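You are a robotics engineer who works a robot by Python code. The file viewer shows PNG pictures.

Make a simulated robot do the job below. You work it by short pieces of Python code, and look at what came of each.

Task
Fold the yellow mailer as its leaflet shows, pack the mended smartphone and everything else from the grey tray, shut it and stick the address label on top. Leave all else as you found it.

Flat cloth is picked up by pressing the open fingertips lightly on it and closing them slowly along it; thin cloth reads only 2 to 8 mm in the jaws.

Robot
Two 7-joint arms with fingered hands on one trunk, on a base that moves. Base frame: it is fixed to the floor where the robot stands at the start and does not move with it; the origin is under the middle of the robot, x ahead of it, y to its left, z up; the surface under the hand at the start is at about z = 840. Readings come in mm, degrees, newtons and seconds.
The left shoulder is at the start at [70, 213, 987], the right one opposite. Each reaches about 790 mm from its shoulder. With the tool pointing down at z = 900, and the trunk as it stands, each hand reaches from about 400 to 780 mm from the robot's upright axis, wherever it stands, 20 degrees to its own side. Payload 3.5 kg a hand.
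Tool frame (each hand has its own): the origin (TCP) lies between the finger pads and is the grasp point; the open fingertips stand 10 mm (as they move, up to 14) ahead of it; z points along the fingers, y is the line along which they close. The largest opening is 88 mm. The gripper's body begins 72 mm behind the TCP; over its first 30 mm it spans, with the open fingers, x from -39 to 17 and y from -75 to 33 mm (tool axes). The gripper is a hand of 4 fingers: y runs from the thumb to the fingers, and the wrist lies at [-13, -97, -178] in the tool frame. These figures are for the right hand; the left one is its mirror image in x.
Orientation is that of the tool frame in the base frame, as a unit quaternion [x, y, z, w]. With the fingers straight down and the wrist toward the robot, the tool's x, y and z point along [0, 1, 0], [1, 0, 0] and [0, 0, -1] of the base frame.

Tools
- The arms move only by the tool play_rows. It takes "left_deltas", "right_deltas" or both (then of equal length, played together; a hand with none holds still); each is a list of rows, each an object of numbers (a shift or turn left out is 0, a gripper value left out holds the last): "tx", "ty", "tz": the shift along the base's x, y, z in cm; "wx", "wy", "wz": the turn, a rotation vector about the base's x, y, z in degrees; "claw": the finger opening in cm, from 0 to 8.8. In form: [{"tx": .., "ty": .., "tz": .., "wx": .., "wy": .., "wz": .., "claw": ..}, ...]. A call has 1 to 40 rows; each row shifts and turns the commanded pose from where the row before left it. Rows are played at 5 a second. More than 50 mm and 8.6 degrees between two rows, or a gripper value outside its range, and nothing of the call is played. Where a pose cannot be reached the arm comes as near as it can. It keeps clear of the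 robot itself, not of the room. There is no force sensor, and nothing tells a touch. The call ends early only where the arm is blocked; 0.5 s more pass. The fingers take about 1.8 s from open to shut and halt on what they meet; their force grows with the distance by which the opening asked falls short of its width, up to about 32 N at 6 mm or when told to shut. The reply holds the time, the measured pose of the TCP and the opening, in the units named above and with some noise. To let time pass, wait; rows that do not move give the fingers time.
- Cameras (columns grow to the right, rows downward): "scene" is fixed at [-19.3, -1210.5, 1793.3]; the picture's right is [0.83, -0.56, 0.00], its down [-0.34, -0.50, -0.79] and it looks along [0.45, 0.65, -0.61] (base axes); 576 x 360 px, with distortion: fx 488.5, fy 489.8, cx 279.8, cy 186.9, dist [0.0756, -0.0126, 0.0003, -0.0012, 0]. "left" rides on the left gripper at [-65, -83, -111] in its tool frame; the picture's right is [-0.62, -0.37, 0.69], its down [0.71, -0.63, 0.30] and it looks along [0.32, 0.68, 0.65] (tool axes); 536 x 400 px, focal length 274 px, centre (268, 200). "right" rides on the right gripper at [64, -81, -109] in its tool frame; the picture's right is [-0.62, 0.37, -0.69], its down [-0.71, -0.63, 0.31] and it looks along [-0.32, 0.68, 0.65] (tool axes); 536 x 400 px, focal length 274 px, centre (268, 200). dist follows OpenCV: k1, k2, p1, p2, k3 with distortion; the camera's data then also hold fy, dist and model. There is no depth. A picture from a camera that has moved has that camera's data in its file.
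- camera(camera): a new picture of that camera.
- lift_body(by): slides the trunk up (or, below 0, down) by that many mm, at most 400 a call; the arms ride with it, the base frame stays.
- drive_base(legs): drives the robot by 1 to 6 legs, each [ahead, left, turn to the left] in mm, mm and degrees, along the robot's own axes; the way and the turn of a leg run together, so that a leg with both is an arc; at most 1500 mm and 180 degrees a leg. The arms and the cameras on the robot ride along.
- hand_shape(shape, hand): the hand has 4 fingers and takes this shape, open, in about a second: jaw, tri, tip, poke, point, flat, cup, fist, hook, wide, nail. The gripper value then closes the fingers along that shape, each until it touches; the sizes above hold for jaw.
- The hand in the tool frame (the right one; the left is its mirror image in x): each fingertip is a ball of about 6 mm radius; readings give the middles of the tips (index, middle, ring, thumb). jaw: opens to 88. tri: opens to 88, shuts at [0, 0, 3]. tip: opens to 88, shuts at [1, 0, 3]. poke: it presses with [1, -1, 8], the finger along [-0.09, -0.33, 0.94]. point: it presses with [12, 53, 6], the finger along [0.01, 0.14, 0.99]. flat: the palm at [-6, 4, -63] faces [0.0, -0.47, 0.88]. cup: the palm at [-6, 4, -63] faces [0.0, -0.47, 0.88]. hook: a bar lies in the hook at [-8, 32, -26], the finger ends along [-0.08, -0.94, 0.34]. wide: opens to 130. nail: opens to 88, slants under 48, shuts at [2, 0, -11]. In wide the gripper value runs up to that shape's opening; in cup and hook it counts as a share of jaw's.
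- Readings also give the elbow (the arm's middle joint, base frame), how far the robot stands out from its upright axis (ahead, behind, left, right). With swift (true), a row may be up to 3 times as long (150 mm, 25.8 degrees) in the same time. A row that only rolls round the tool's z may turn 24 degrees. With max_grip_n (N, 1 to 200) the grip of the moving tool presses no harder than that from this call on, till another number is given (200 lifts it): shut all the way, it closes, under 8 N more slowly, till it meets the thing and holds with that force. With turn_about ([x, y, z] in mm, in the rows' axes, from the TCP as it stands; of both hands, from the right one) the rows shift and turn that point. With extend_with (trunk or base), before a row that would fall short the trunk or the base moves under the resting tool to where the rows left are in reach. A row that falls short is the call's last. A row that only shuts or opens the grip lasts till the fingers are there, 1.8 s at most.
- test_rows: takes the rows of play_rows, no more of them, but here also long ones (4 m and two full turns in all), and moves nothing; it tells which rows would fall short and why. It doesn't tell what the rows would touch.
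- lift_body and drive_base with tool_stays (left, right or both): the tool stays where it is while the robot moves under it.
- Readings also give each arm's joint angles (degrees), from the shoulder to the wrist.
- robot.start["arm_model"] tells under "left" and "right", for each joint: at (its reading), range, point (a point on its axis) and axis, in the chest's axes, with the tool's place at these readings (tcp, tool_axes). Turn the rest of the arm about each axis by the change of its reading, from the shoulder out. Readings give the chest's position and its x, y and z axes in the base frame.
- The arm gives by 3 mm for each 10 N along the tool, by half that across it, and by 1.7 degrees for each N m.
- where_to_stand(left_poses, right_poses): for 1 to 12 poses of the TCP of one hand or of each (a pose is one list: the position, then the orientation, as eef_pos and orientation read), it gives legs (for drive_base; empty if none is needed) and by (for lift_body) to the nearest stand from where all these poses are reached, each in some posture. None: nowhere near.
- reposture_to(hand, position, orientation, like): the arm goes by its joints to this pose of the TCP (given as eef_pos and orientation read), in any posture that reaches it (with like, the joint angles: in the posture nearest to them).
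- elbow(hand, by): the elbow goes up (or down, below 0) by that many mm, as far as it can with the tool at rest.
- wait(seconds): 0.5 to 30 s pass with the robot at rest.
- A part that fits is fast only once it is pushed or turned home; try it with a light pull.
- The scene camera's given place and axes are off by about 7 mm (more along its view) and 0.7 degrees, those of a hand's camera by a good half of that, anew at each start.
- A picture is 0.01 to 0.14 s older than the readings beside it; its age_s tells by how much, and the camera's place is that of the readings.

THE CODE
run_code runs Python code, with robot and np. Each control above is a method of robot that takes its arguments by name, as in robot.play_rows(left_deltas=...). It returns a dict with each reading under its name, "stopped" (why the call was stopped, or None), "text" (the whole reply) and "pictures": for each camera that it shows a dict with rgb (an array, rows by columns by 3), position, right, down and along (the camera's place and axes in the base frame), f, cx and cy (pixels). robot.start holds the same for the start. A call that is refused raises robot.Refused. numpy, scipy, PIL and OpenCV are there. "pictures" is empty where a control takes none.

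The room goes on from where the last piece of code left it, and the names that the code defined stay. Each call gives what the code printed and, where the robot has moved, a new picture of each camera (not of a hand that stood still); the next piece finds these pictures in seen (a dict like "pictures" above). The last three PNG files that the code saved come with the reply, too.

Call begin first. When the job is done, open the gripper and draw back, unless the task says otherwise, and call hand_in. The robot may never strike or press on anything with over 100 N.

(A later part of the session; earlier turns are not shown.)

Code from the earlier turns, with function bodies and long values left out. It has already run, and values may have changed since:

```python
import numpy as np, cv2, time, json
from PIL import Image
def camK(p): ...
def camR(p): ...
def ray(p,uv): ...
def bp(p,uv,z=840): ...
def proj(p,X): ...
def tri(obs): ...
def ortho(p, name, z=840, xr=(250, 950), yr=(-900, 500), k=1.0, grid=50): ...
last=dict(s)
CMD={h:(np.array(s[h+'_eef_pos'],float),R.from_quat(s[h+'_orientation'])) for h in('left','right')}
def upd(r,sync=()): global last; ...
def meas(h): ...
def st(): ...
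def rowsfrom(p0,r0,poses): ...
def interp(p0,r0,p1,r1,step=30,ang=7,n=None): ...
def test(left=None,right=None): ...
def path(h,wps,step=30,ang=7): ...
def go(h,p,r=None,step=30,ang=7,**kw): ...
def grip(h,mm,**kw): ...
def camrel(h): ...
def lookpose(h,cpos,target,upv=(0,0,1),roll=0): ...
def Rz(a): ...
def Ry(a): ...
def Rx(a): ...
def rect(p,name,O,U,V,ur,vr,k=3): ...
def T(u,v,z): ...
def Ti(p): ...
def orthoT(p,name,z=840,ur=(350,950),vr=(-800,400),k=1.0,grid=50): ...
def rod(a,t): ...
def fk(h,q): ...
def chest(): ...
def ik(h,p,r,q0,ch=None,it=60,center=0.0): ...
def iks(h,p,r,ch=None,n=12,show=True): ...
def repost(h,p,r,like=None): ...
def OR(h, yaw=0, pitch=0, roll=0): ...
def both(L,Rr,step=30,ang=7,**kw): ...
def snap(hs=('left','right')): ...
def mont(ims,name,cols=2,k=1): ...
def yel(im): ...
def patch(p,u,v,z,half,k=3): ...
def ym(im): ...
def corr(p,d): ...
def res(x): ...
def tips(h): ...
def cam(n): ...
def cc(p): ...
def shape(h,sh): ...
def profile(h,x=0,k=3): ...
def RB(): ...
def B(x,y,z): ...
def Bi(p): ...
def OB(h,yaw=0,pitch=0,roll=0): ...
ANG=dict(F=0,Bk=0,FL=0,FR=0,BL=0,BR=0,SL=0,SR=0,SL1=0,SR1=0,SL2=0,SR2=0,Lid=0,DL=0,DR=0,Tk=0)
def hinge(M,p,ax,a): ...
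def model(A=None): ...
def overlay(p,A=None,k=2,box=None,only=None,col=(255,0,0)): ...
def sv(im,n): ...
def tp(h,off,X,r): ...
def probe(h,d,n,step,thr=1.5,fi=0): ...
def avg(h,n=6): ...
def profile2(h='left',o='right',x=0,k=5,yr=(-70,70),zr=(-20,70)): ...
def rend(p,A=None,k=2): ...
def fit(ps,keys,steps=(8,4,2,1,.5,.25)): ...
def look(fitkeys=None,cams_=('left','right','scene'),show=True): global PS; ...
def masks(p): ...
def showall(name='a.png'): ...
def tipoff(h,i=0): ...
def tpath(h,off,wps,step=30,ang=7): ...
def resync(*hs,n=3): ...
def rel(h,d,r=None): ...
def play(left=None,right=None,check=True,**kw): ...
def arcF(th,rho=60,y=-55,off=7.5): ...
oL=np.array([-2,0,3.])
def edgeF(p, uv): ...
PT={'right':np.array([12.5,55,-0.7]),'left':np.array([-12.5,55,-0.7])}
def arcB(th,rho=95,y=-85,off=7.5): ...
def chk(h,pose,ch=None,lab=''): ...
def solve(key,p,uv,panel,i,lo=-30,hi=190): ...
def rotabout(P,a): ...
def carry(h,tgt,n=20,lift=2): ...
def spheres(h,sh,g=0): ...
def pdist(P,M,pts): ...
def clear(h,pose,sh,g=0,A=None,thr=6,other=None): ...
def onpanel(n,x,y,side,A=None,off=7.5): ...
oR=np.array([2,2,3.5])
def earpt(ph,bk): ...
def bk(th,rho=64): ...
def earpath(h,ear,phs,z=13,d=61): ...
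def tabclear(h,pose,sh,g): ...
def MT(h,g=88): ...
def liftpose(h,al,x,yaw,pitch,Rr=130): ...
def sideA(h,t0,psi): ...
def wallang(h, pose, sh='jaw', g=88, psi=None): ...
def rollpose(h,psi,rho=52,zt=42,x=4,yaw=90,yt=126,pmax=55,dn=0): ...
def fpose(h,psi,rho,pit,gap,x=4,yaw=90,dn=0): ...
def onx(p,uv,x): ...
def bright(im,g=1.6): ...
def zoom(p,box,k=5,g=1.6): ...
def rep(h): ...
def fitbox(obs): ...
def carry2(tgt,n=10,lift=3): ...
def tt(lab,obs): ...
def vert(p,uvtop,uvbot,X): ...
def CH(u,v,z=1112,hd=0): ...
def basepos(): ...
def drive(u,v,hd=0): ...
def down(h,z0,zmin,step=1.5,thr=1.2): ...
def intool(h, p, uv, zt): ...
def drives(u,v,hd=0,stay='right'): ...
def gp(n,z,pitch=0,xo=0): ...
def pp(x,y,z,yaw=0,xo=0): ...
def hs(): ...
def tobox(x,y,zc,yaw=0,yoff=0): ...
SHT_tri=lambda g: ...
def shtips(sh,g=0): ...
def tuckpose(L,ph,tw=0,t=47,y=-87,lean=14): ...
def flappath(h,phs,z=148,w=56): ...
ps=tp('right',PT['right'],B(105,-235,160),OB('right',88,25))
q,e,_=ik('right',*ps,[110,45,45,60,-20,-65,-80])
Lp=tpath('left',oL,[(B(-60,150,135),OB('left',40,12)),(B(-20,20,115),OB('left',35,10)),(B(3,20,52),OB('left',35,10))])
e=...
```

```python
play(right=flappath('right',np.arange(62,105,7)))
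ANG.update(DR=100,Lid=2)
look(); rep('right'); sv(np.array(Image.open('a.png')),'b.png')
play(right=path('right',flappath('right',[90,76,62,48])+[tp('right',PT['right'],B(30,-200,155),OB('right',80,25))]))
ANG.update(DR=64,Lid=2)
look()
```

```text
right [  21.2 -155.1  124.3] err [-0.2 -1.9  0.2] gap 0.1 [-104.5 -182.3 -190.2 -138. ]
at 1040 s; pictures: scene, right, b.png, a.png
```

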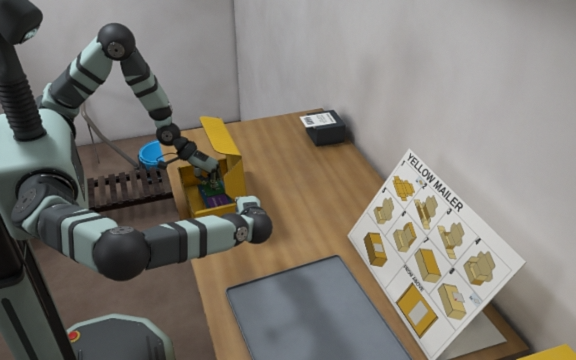

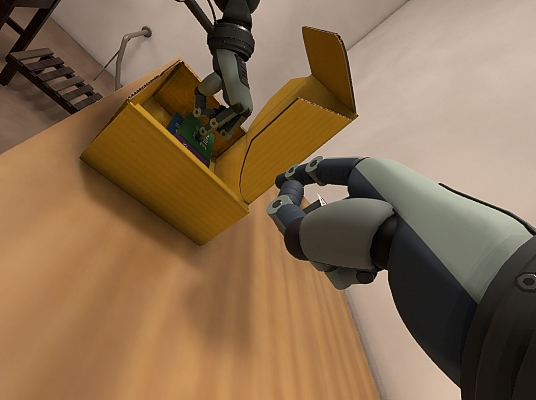

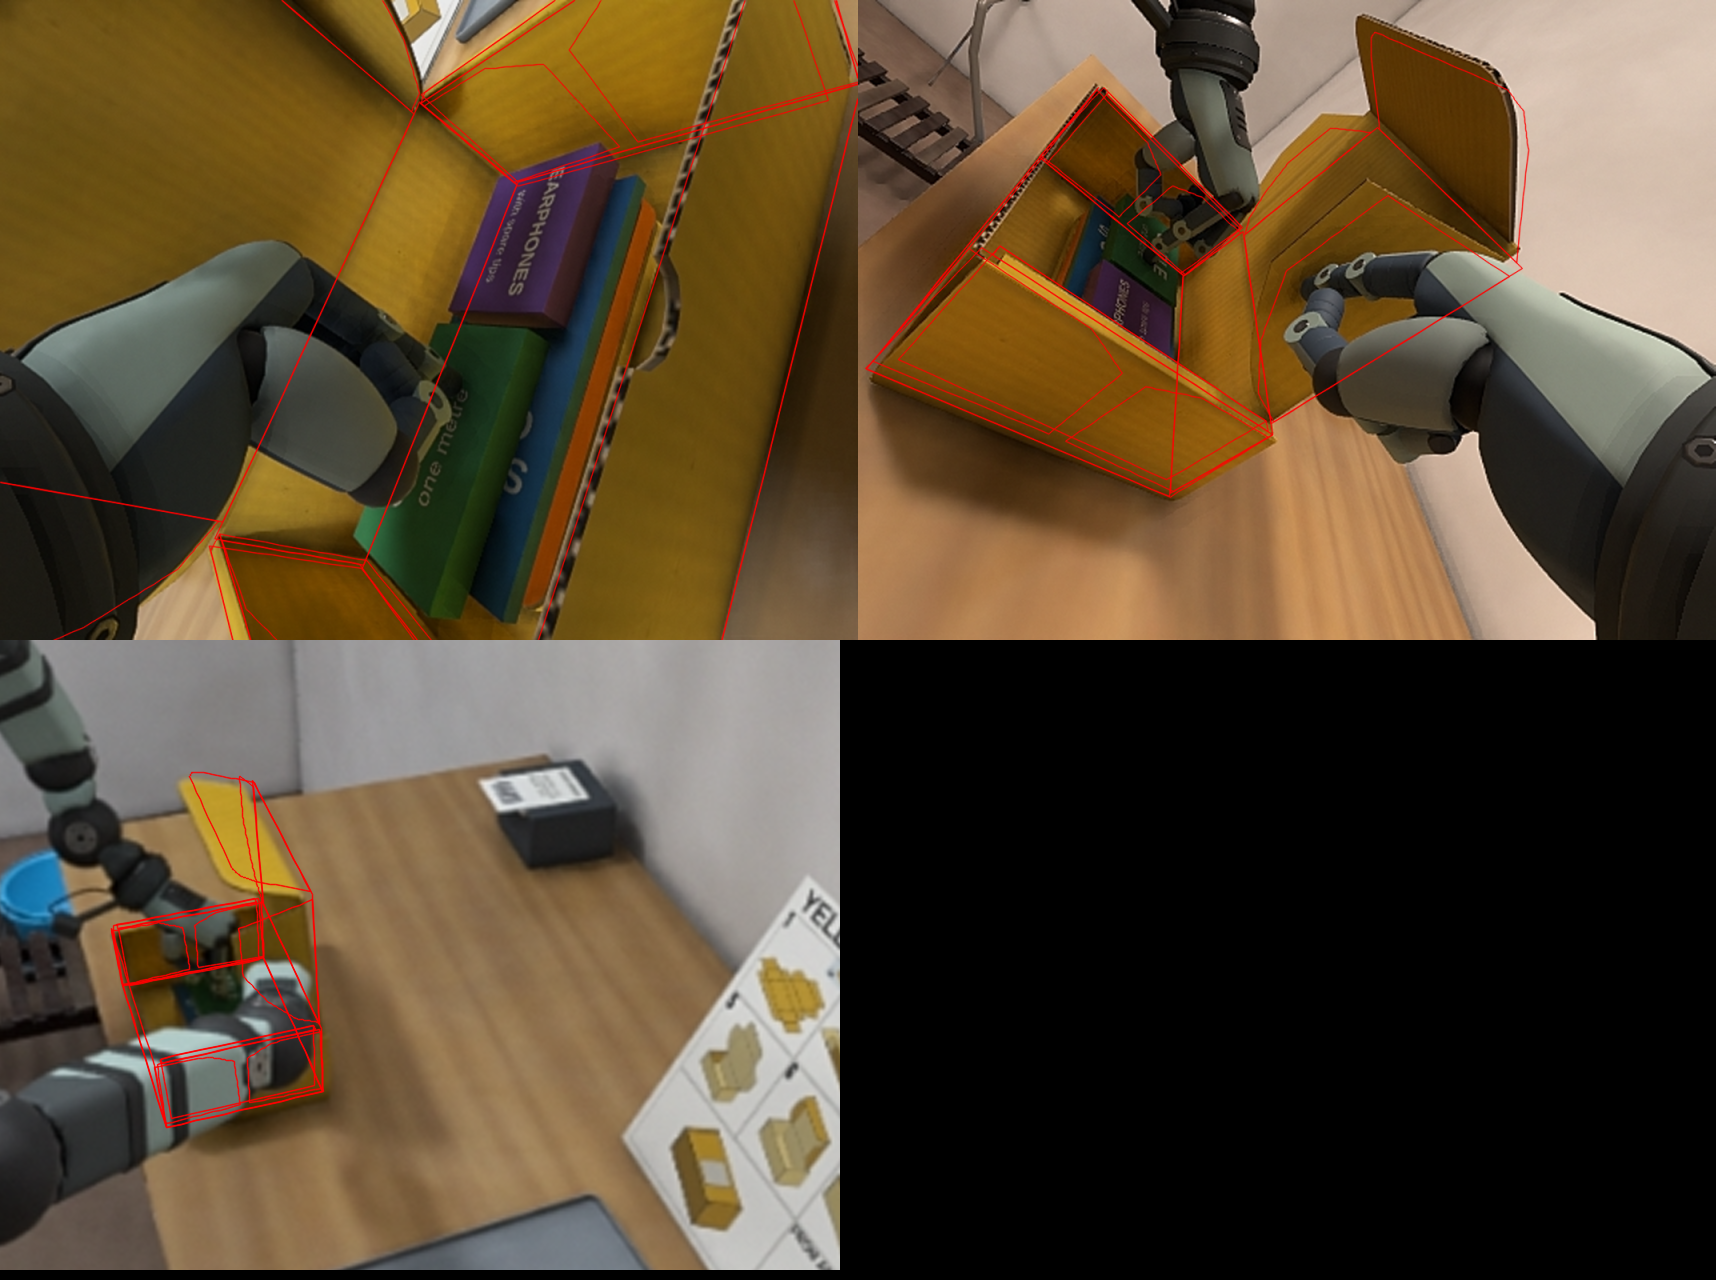

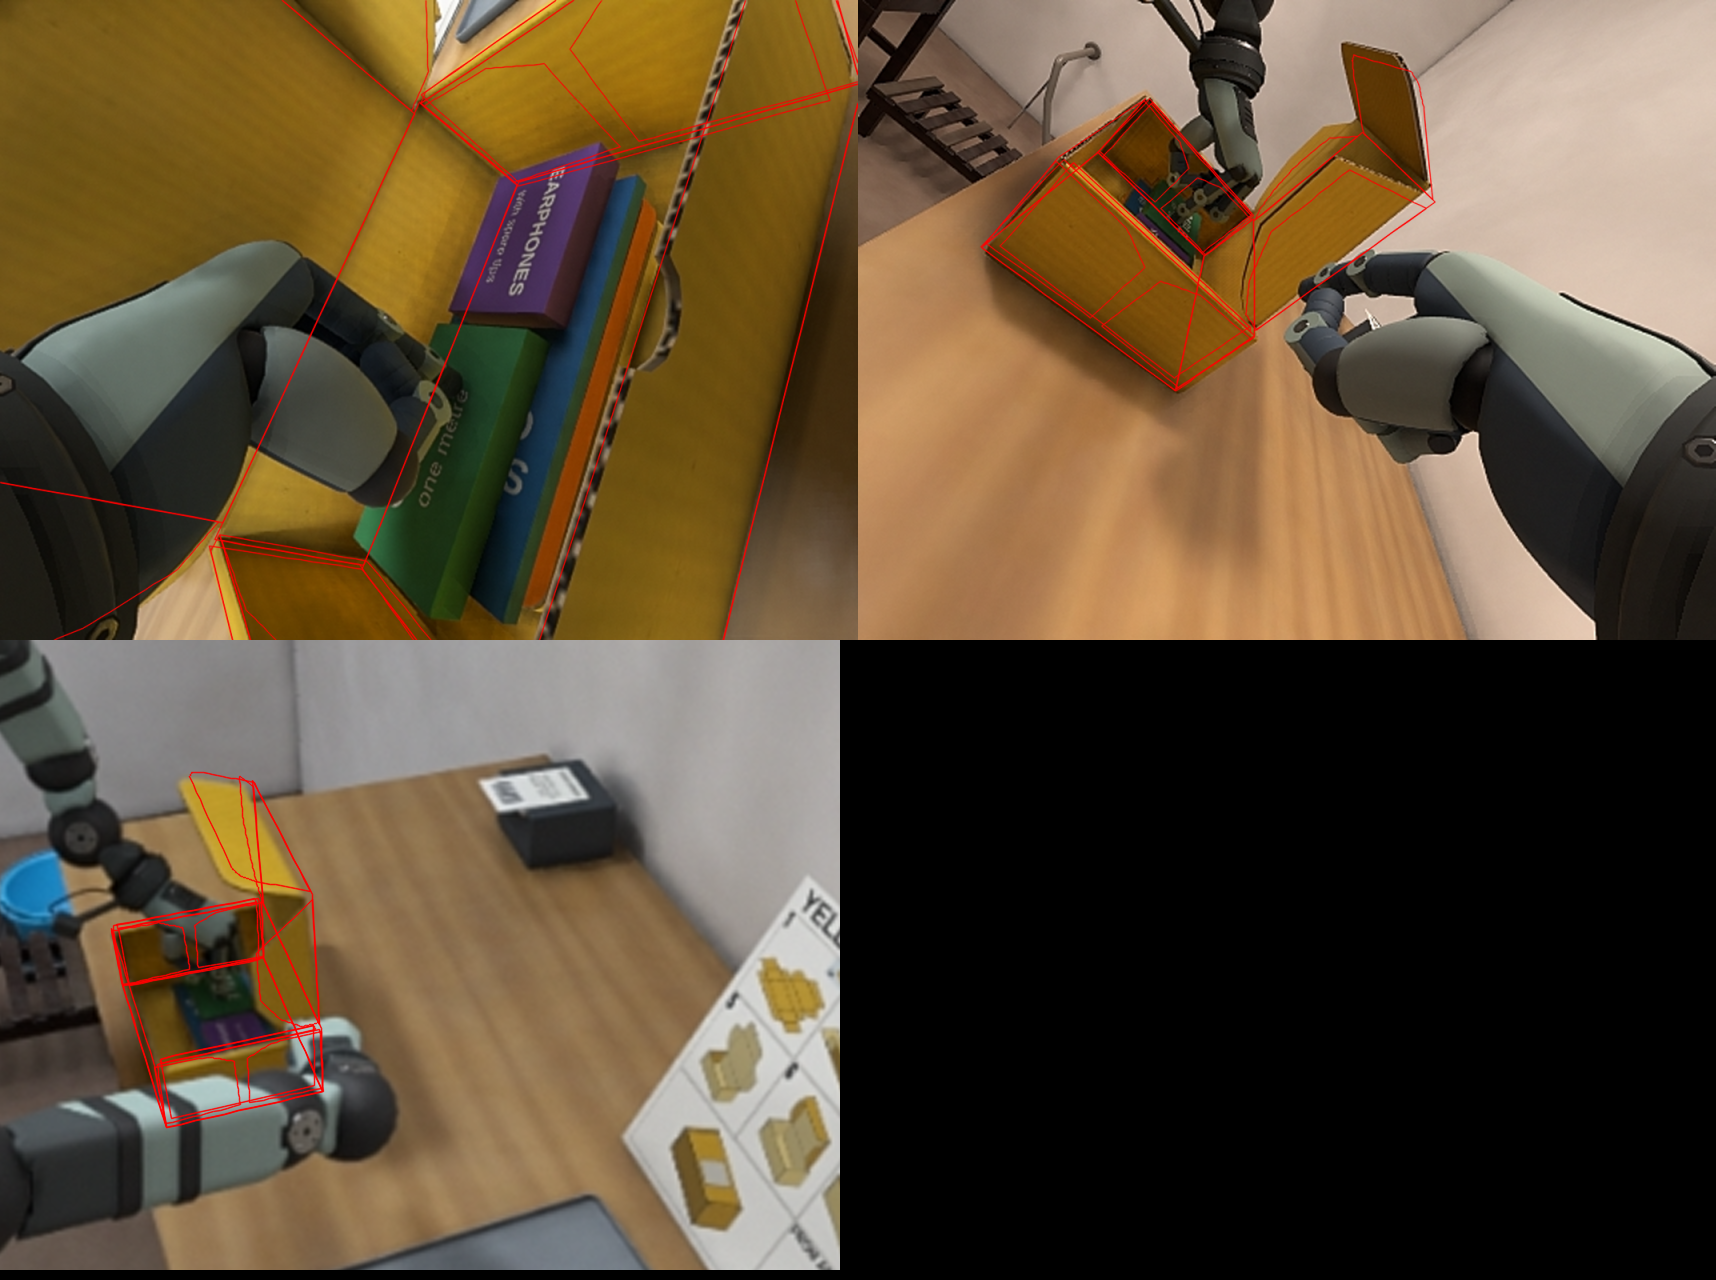

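```python
ANG.update(DR=68,Lid=6)
Lp=tpath('left',oL,[(B(0,20,70),OB('left',35,10)),(B(-25,20,115),OB('left',35,10)),(B(-70,150,140),OB('left',50,15)),(B(-30,240,160),OB('left',80,25))])
Rp=tpath('right',PT['right'],[(B(-60,-200,160),OB('right',60,20))])
print([c for c in[clear('left',p,'poke',0,thr=10) for p in Lp] if c])
play(left=Lp,right=Rp)
shape('left','point'); shape('right','poke')
drives(22,42,stay='both')
Lp=tpath('left',PT['left'],[(B(30,215,160),OB('left',84,25)),(B(105,205,150),OB('left',86,25))])
Rp=tpath('right',oR,[(B(-70,-130,140),OB('right',40,12)),(B(-25,-30,115),OB('right',35,10)),(B(3,-32,53),OB('right',35,10))])
print([c for c in[clear('right',p,'poke',0,thr=10) for p in Rp] if c],[c for c in[clear('left',p,'point',0,thr=10) for p in Lp] if c])
play(left=Lp,right=Rp)
for i in range(8):
    go('right',CMD['right'][0]-[0,0,2]); e=meas('right')[0][2]-CMD['right'][0][2]; print(round(e,1),Bi(tips('right')[0]))
    if e>3.2: break
play(left=path('left',flappath('left',[-20])))
look()
```

```text
[]
left point [[-11.7, 51.2, 1.5], [8.4, -5.7, -45.2], [20.6, -9.0, -46.8], [-16.3, 28.1, -23.6]] 0.1
right poke [[2.2, 6.1, 3.0], [-7.9, -2.2, -35.5], [-21.3, -5.8, -42.4], [9.4, 1.7, -31.8]] 0.1
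base [21.9 47.1  0. ]
[] []
Traceback (most recent call last):
  File "code160", line 11, in <module>
    play(left=Lp,right=Rp)
    ~~~~^^^^^^^^^^^^^^^^^^
  File "code31", line 12, in play
    raise RuntimeError('NOT PLAYED: '+t)
RuntimeError: NOT PLAYED: right hand would fall short: row 4 (row 4: joint 4 at its end (1 is at the shoulder); short by 7.0 mm and 1.0 degrees; another posture of the arm reaches the last pose; with extend_with the robot looks for a place from which the rows are in reach)
left fingertips at the last pose, as now bent (base frame): [[620.0, 50.0, 985.0], [653.0, 117.0, 1007.0], [666.0, 118.0, 1011.0], [622.0, 82.0, 997.0]]
right fingertips at the last pose, as now bent (base frame): [[458.0, -157.0, 893.0], [451.0, -169.0, 935.0], [452.0, -183.0, 940.0], [449.0, -157.0, 929.0]]
at 1050 s; pictures: scene, right, left
```

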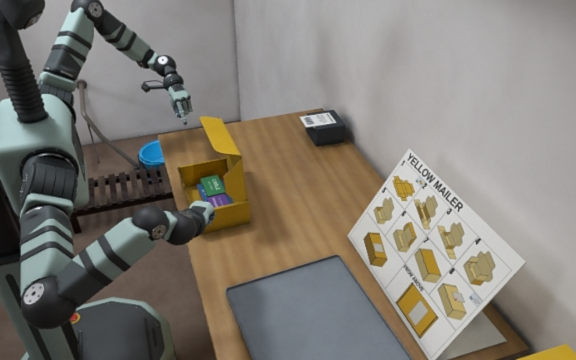

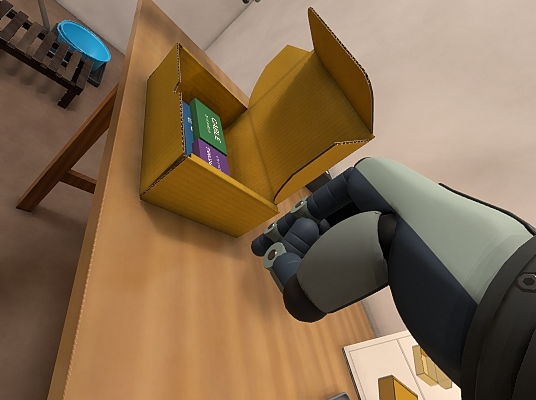

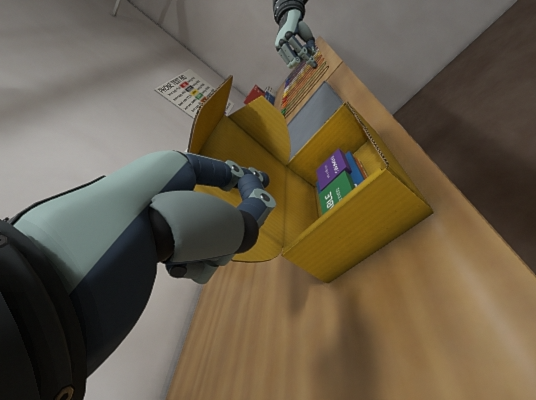

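```python
Rp=tpath('right',oR,[(B(-60,-130,135),OB('right',52,12)),(B(-25,-30,115),OB('right',42,10)),(B(3,-32,53),OB('right',38,10))])
print([c for c in[clear('right',p,'poke',0,thr=10) for p in Rp] if c],clear('right',Rp[-1],'poke',0,{'Lid':20},thr=20))
play(left=Lp,right=Rp)
for i in range(8):
    go('right',CMD['right'][0]-[0,0,2]); e=meas('right')[0][2]-CMD['right'][0][2]; print(round(e,1),Bi(tips('right')[0]))
    if e>3.2: break
play(left=path('left',flappath('left',[-20])))
look()
```

```text
[] {'Tk:wrist': 17}
-2.2 [  2.8 -33.6  49. ]
0.0 [  3.5 -33.7  49.2]
0.0 [  3.8 -33.2  47.2]
-0.1 [  2.3 -33.6  46.7]
1.7 [  2.5 -33.3  46.5]
5.6 [  1.7 -33.   46.7]
at 1058 s; pictures: scene, right, left, a.png
```

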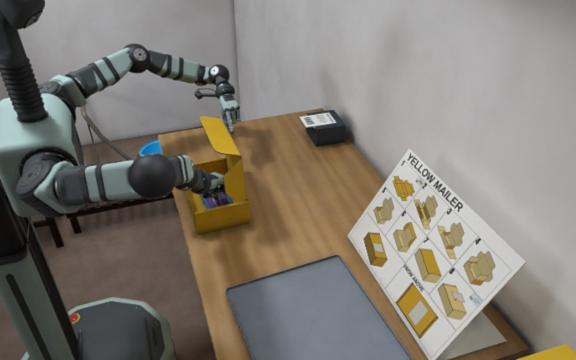

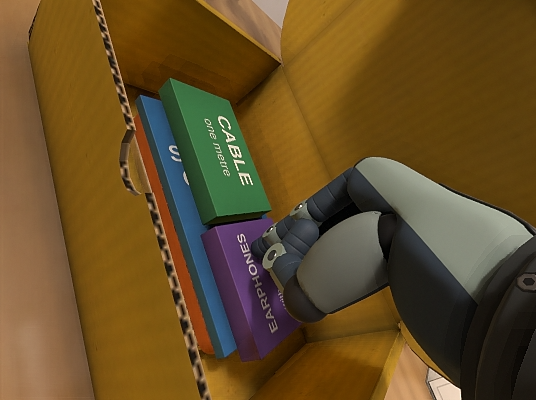

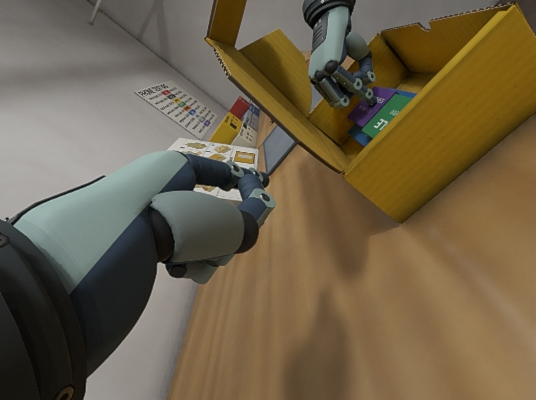

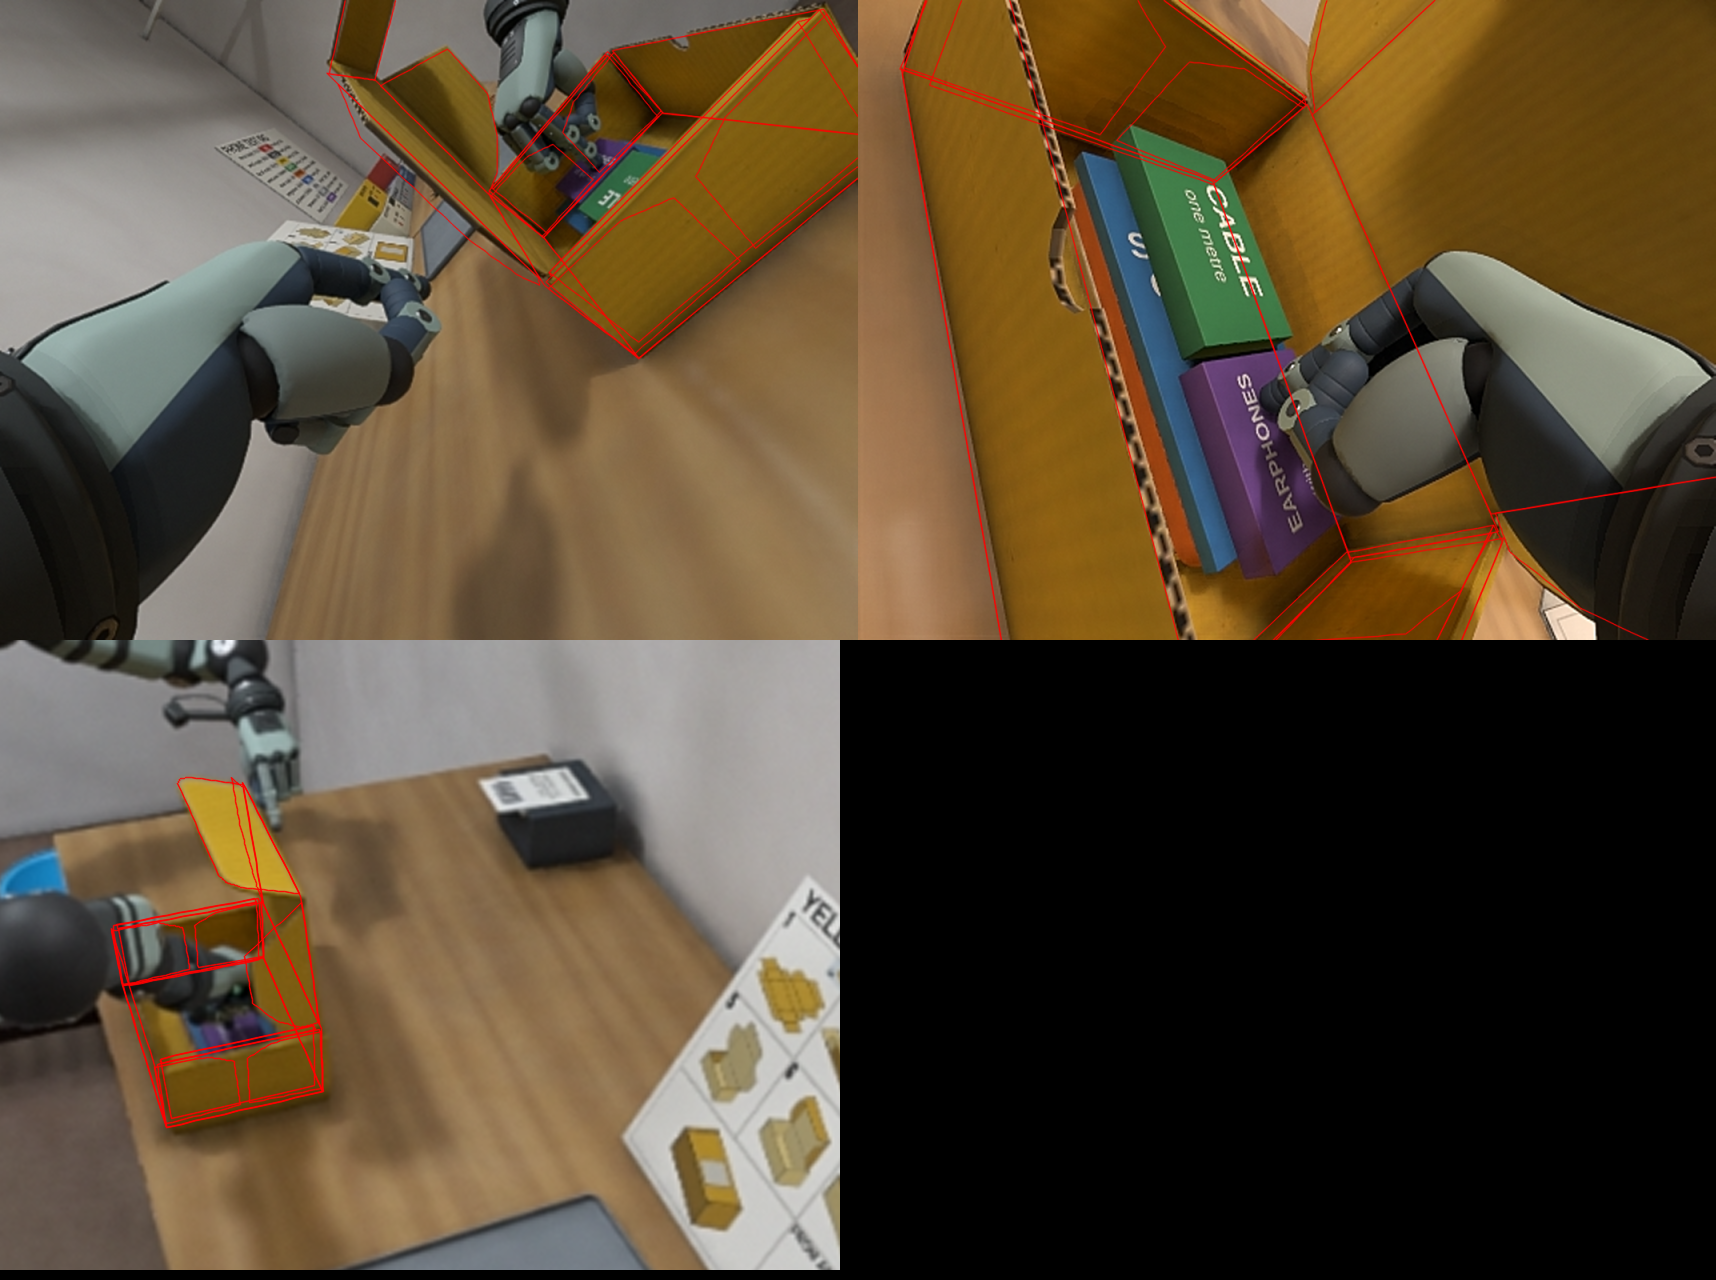

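```python
sh_=lambda W,d:[(p+RB().apply(d),r) for p,r in W]
play(left=sh_(flappath('left',np.arange(-10,104,6.6)),[-4,0,0]))
ANG.update(DL=100,Lid=7)
look(); rep('left'); sv(np.array(Image.open('a.png')),'b.png')
play(left=path('left',sh_(flappath('left',[90,76,62,48]),[-4,0,0])+[tp('left',PT['left'],B(25,200,155),OB('left',80,25))]))
ANG.update(DL=67)
look()
```

```text
left [ 16.8 154.  123.2] err [-0.4 -1.  -0.9] gap 80.4 [105.1 181.2 188.6 137. ]
at 1065 s; pictures: scene, left, b.png, a.png
```

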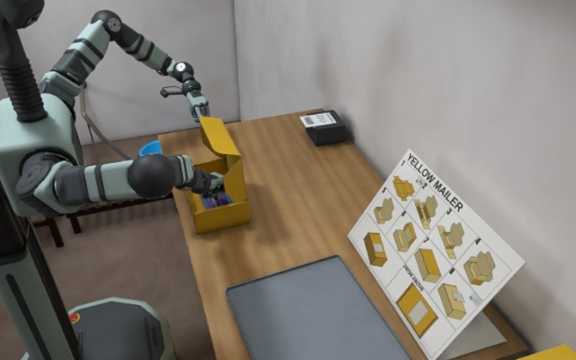

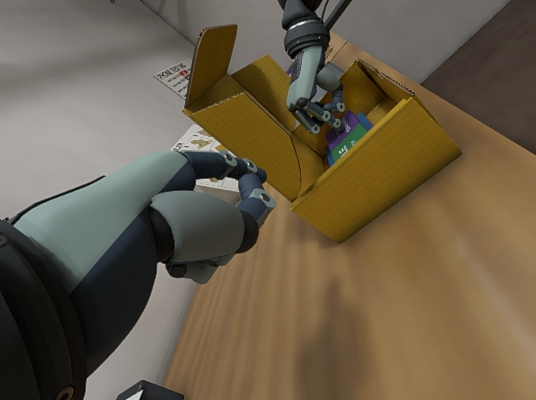

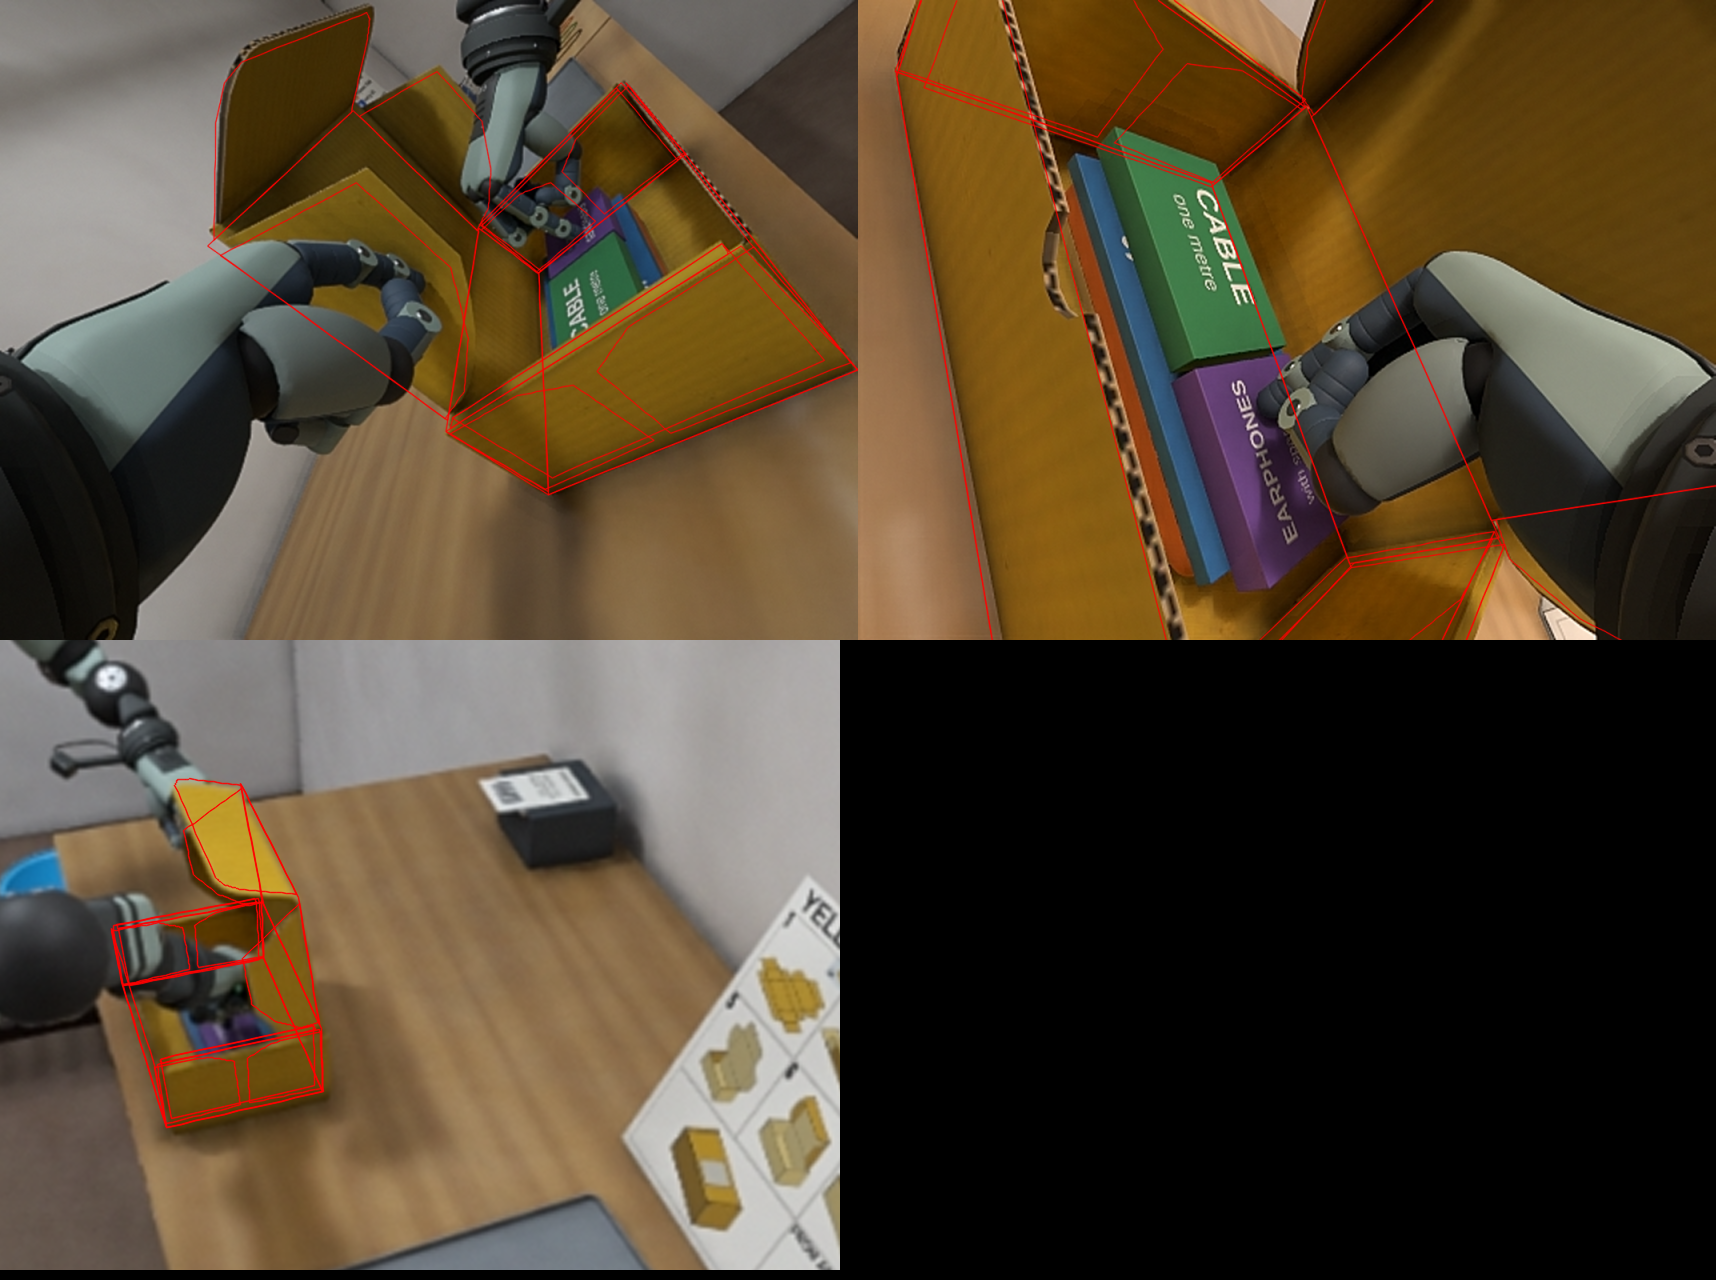

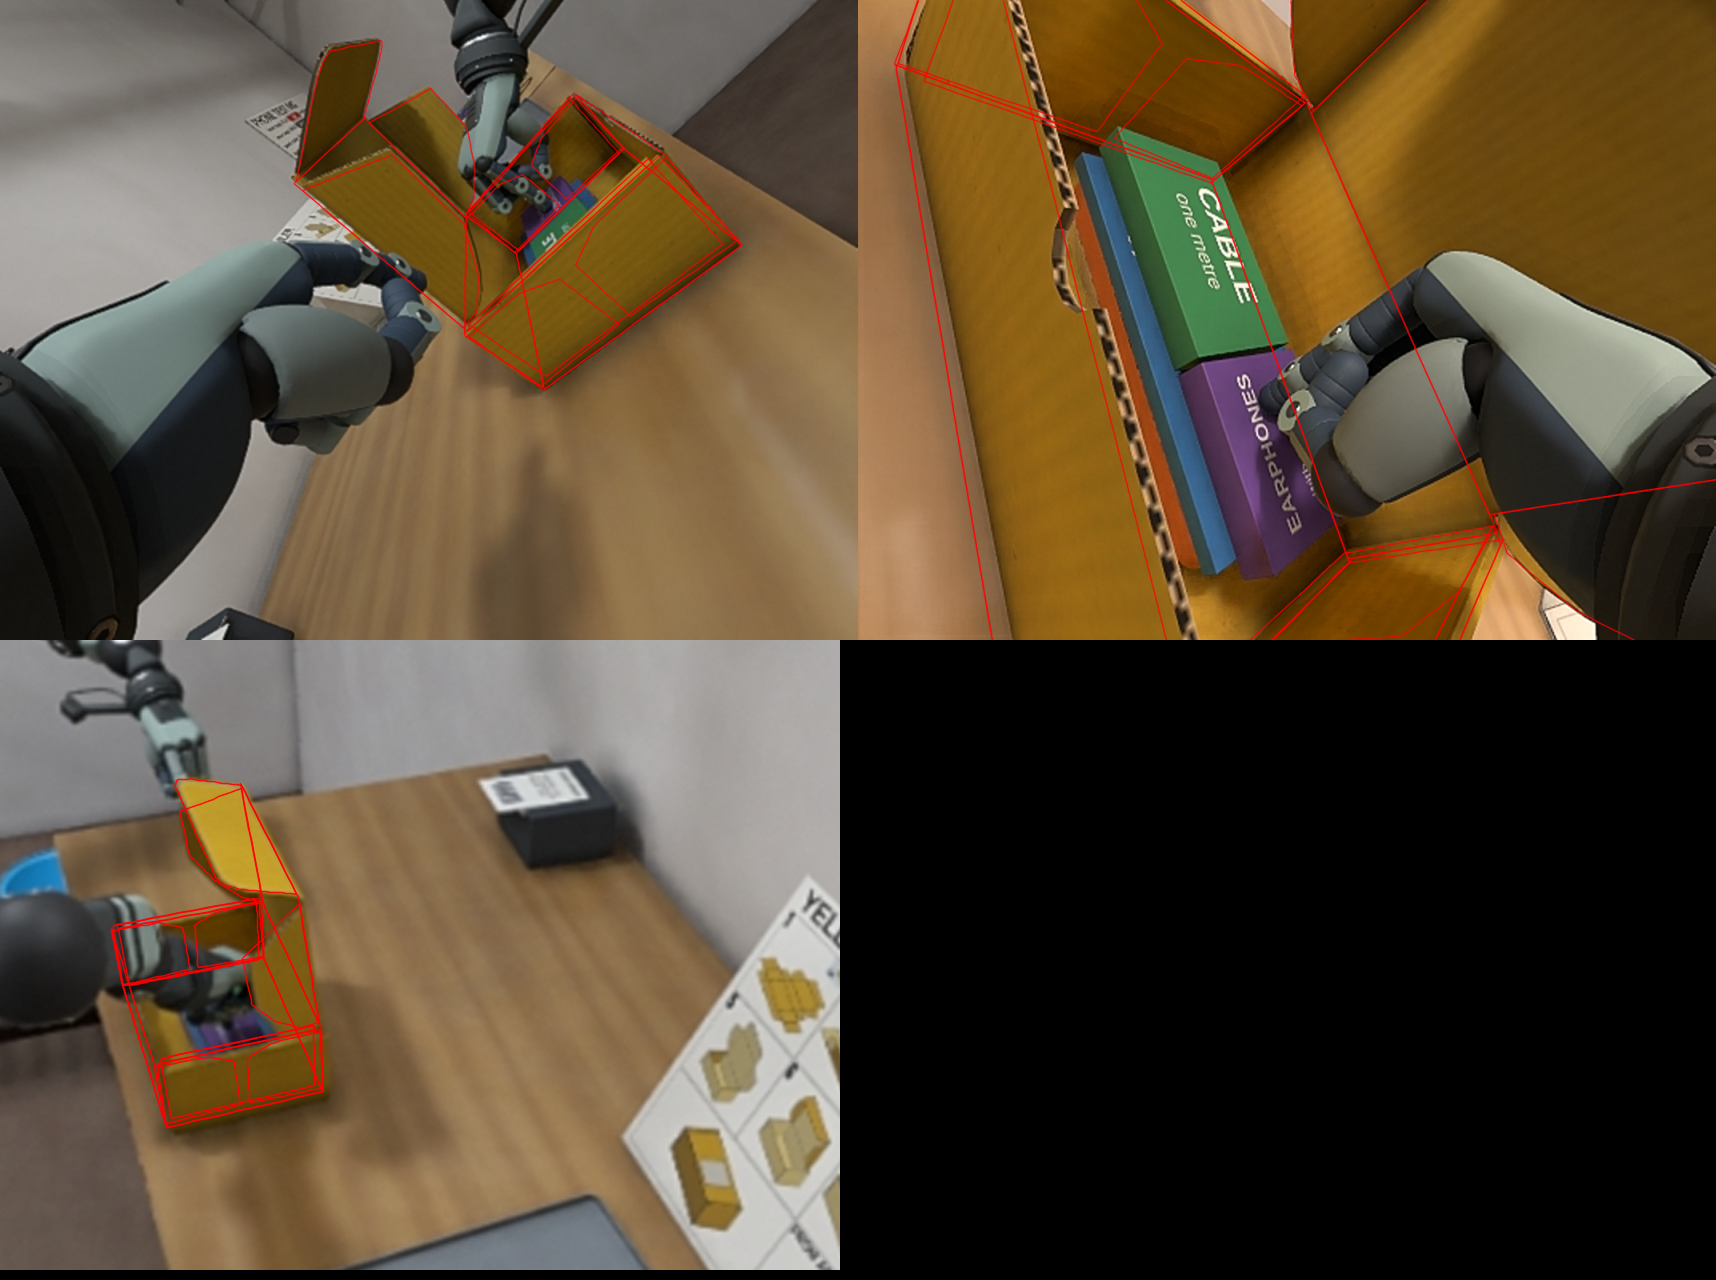

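```python
Rp=tpath('right',oR,[(B(0,-32,70),OB('right',38,10)),(B(-25,-30,115),OB('right',42,10))])
play(right=Rp)
p=cam('right'); orthoT(p,'b.png',z=881,ur=(390,570),vr=(-130,130),k=3,grid=20)
play(right=tpath('right',oR,[(B(-60,-130,135),OB('right',52,12)),(B(-40,-260,150),OB('right',78,25))]))
shape('right','point')
drives(10,0,stay='both')
def fl2(h,L,ph,s=112,w=42,yaw=78):
    g=1 if h=='left' else -1;n='DL' if g>0 else 'DR'
    X=onpanel(n,154+s,g*(108.5+w),-1,{'Lid':L,n:ph},off=7.5)
    return tp(h,PT[h],X,OB(h,yaw,25))
for L,ph in[(7,50),(7,68),(7,97),(20,97),(40,97),(57,97)]:
    ps=fl2('right',L,ph);print(L,ph,np.round(Bi(ps[0]+ps[1].apply(PT['right']))),clear('right',ps,'point',0,{'Lid':L,'DR':ph},thr=8))
play(left=path('left',[fl2('left',7,50)]),right=path('right',[fl2('right',7,50)]))
look(); print(last['left_fingertips'][0],last['right_fingertips'][0])
```

```text
right point [[11.6, 55.9, -1.2], [-7.9, -6.8, -43.0], [-21.0, -8.6, -47.7], [15.5, 28.0, -23.3]] 0.1
base [ 6.5 -4.1 -0.1]
7 50 [  43. -141.  188.] {'DR:f0': 4, 'DR:tip0': 0}
7 68 [  34. -131.  187.] {'DR:f0': 5, 'DR:tip0': 0}
7 97 [  28. -111.  187.] {'DR:f0': 5, 'DR:tip0': 1}
20 97 [   5. -111.  172.] {'DR:f0': 5, 'DR:tip0': 0}
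40 97 [ -23. -111.  141.] {'DR:f0': 4, 'DR:tip0': 0}
57 97 [ -36. -111.  108.] {'DR:f0': 4, 'DR:tip0': 0}
[-11.9, 52.1, -1.2] [11.9, 53.6, -1.0]
at 1074 s; pictures: scene, right, left, b.png, a.png
```

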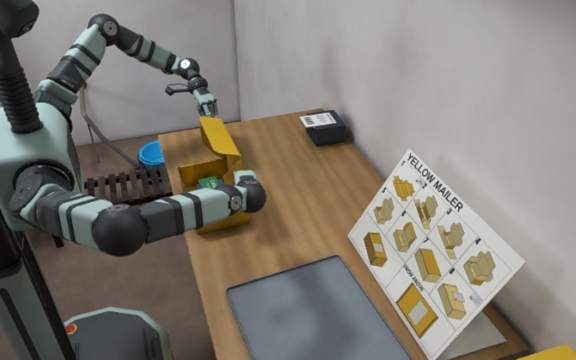

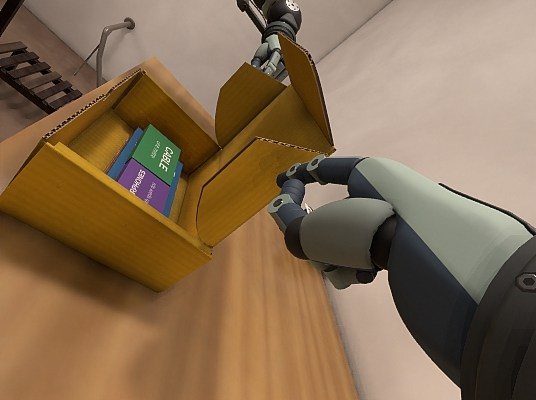

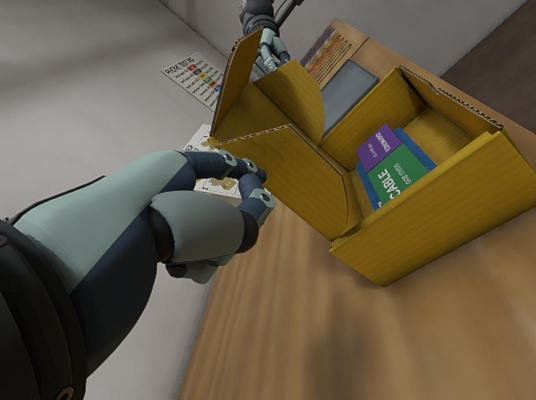

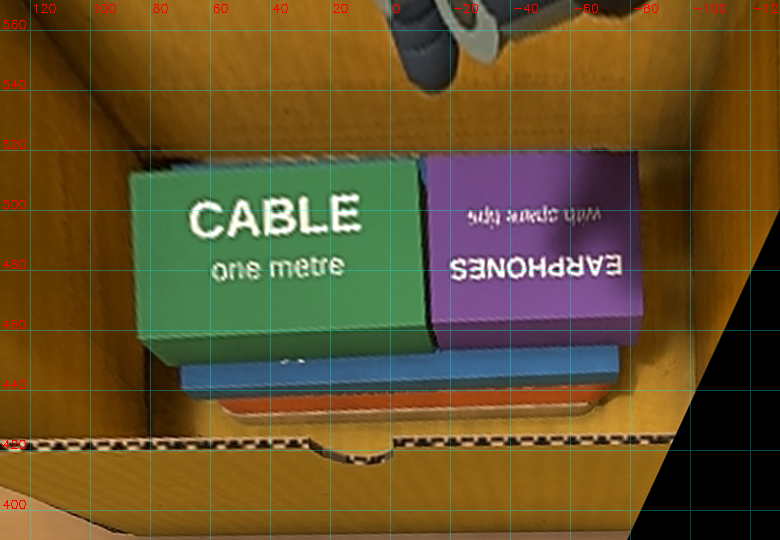

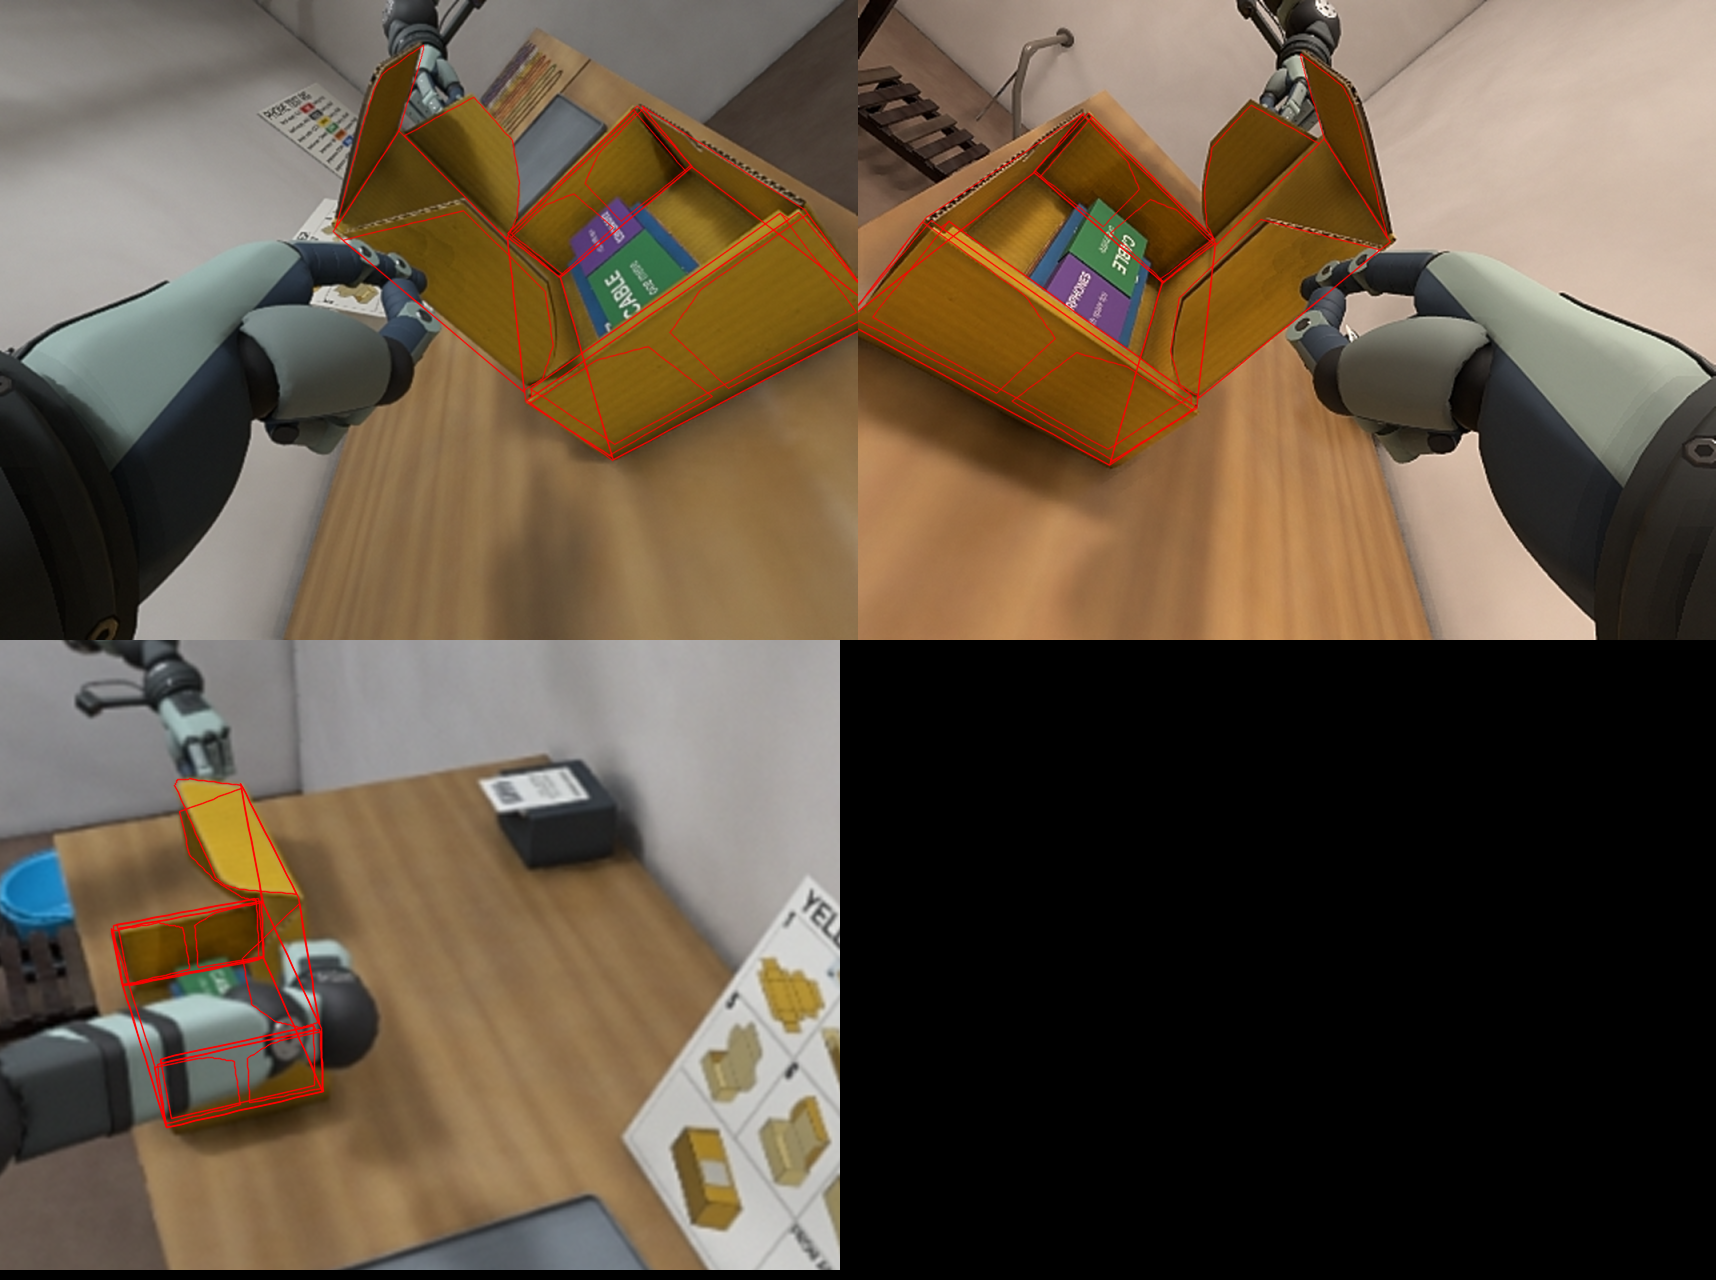

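```python
seq=[(7,ph) for ph in (60,70,80,90,99)]+[(L,99) for L in (11,15,19,23,28)]
play(left=[fl2('left',*w) for w in seq],right=[fl2('right',*w) for w in seq])
ANG.update(Lid=28,DL=97,DR=97)
look(); rep('left'); rep('right')
```

```text
left [ -6.1 160.8 135.6] err [-0.5  0.4 -1.2] gap 0.0 [111.2 187.6 194.  144.7]
right [  -5.3 -159.7  136.6] err [ 0.3  0.7 -0.2] gap 80.6 [-110.1 -186.7 -193.  -143.5]
at 1077 s; pictures: scene, right, left, a.png
```

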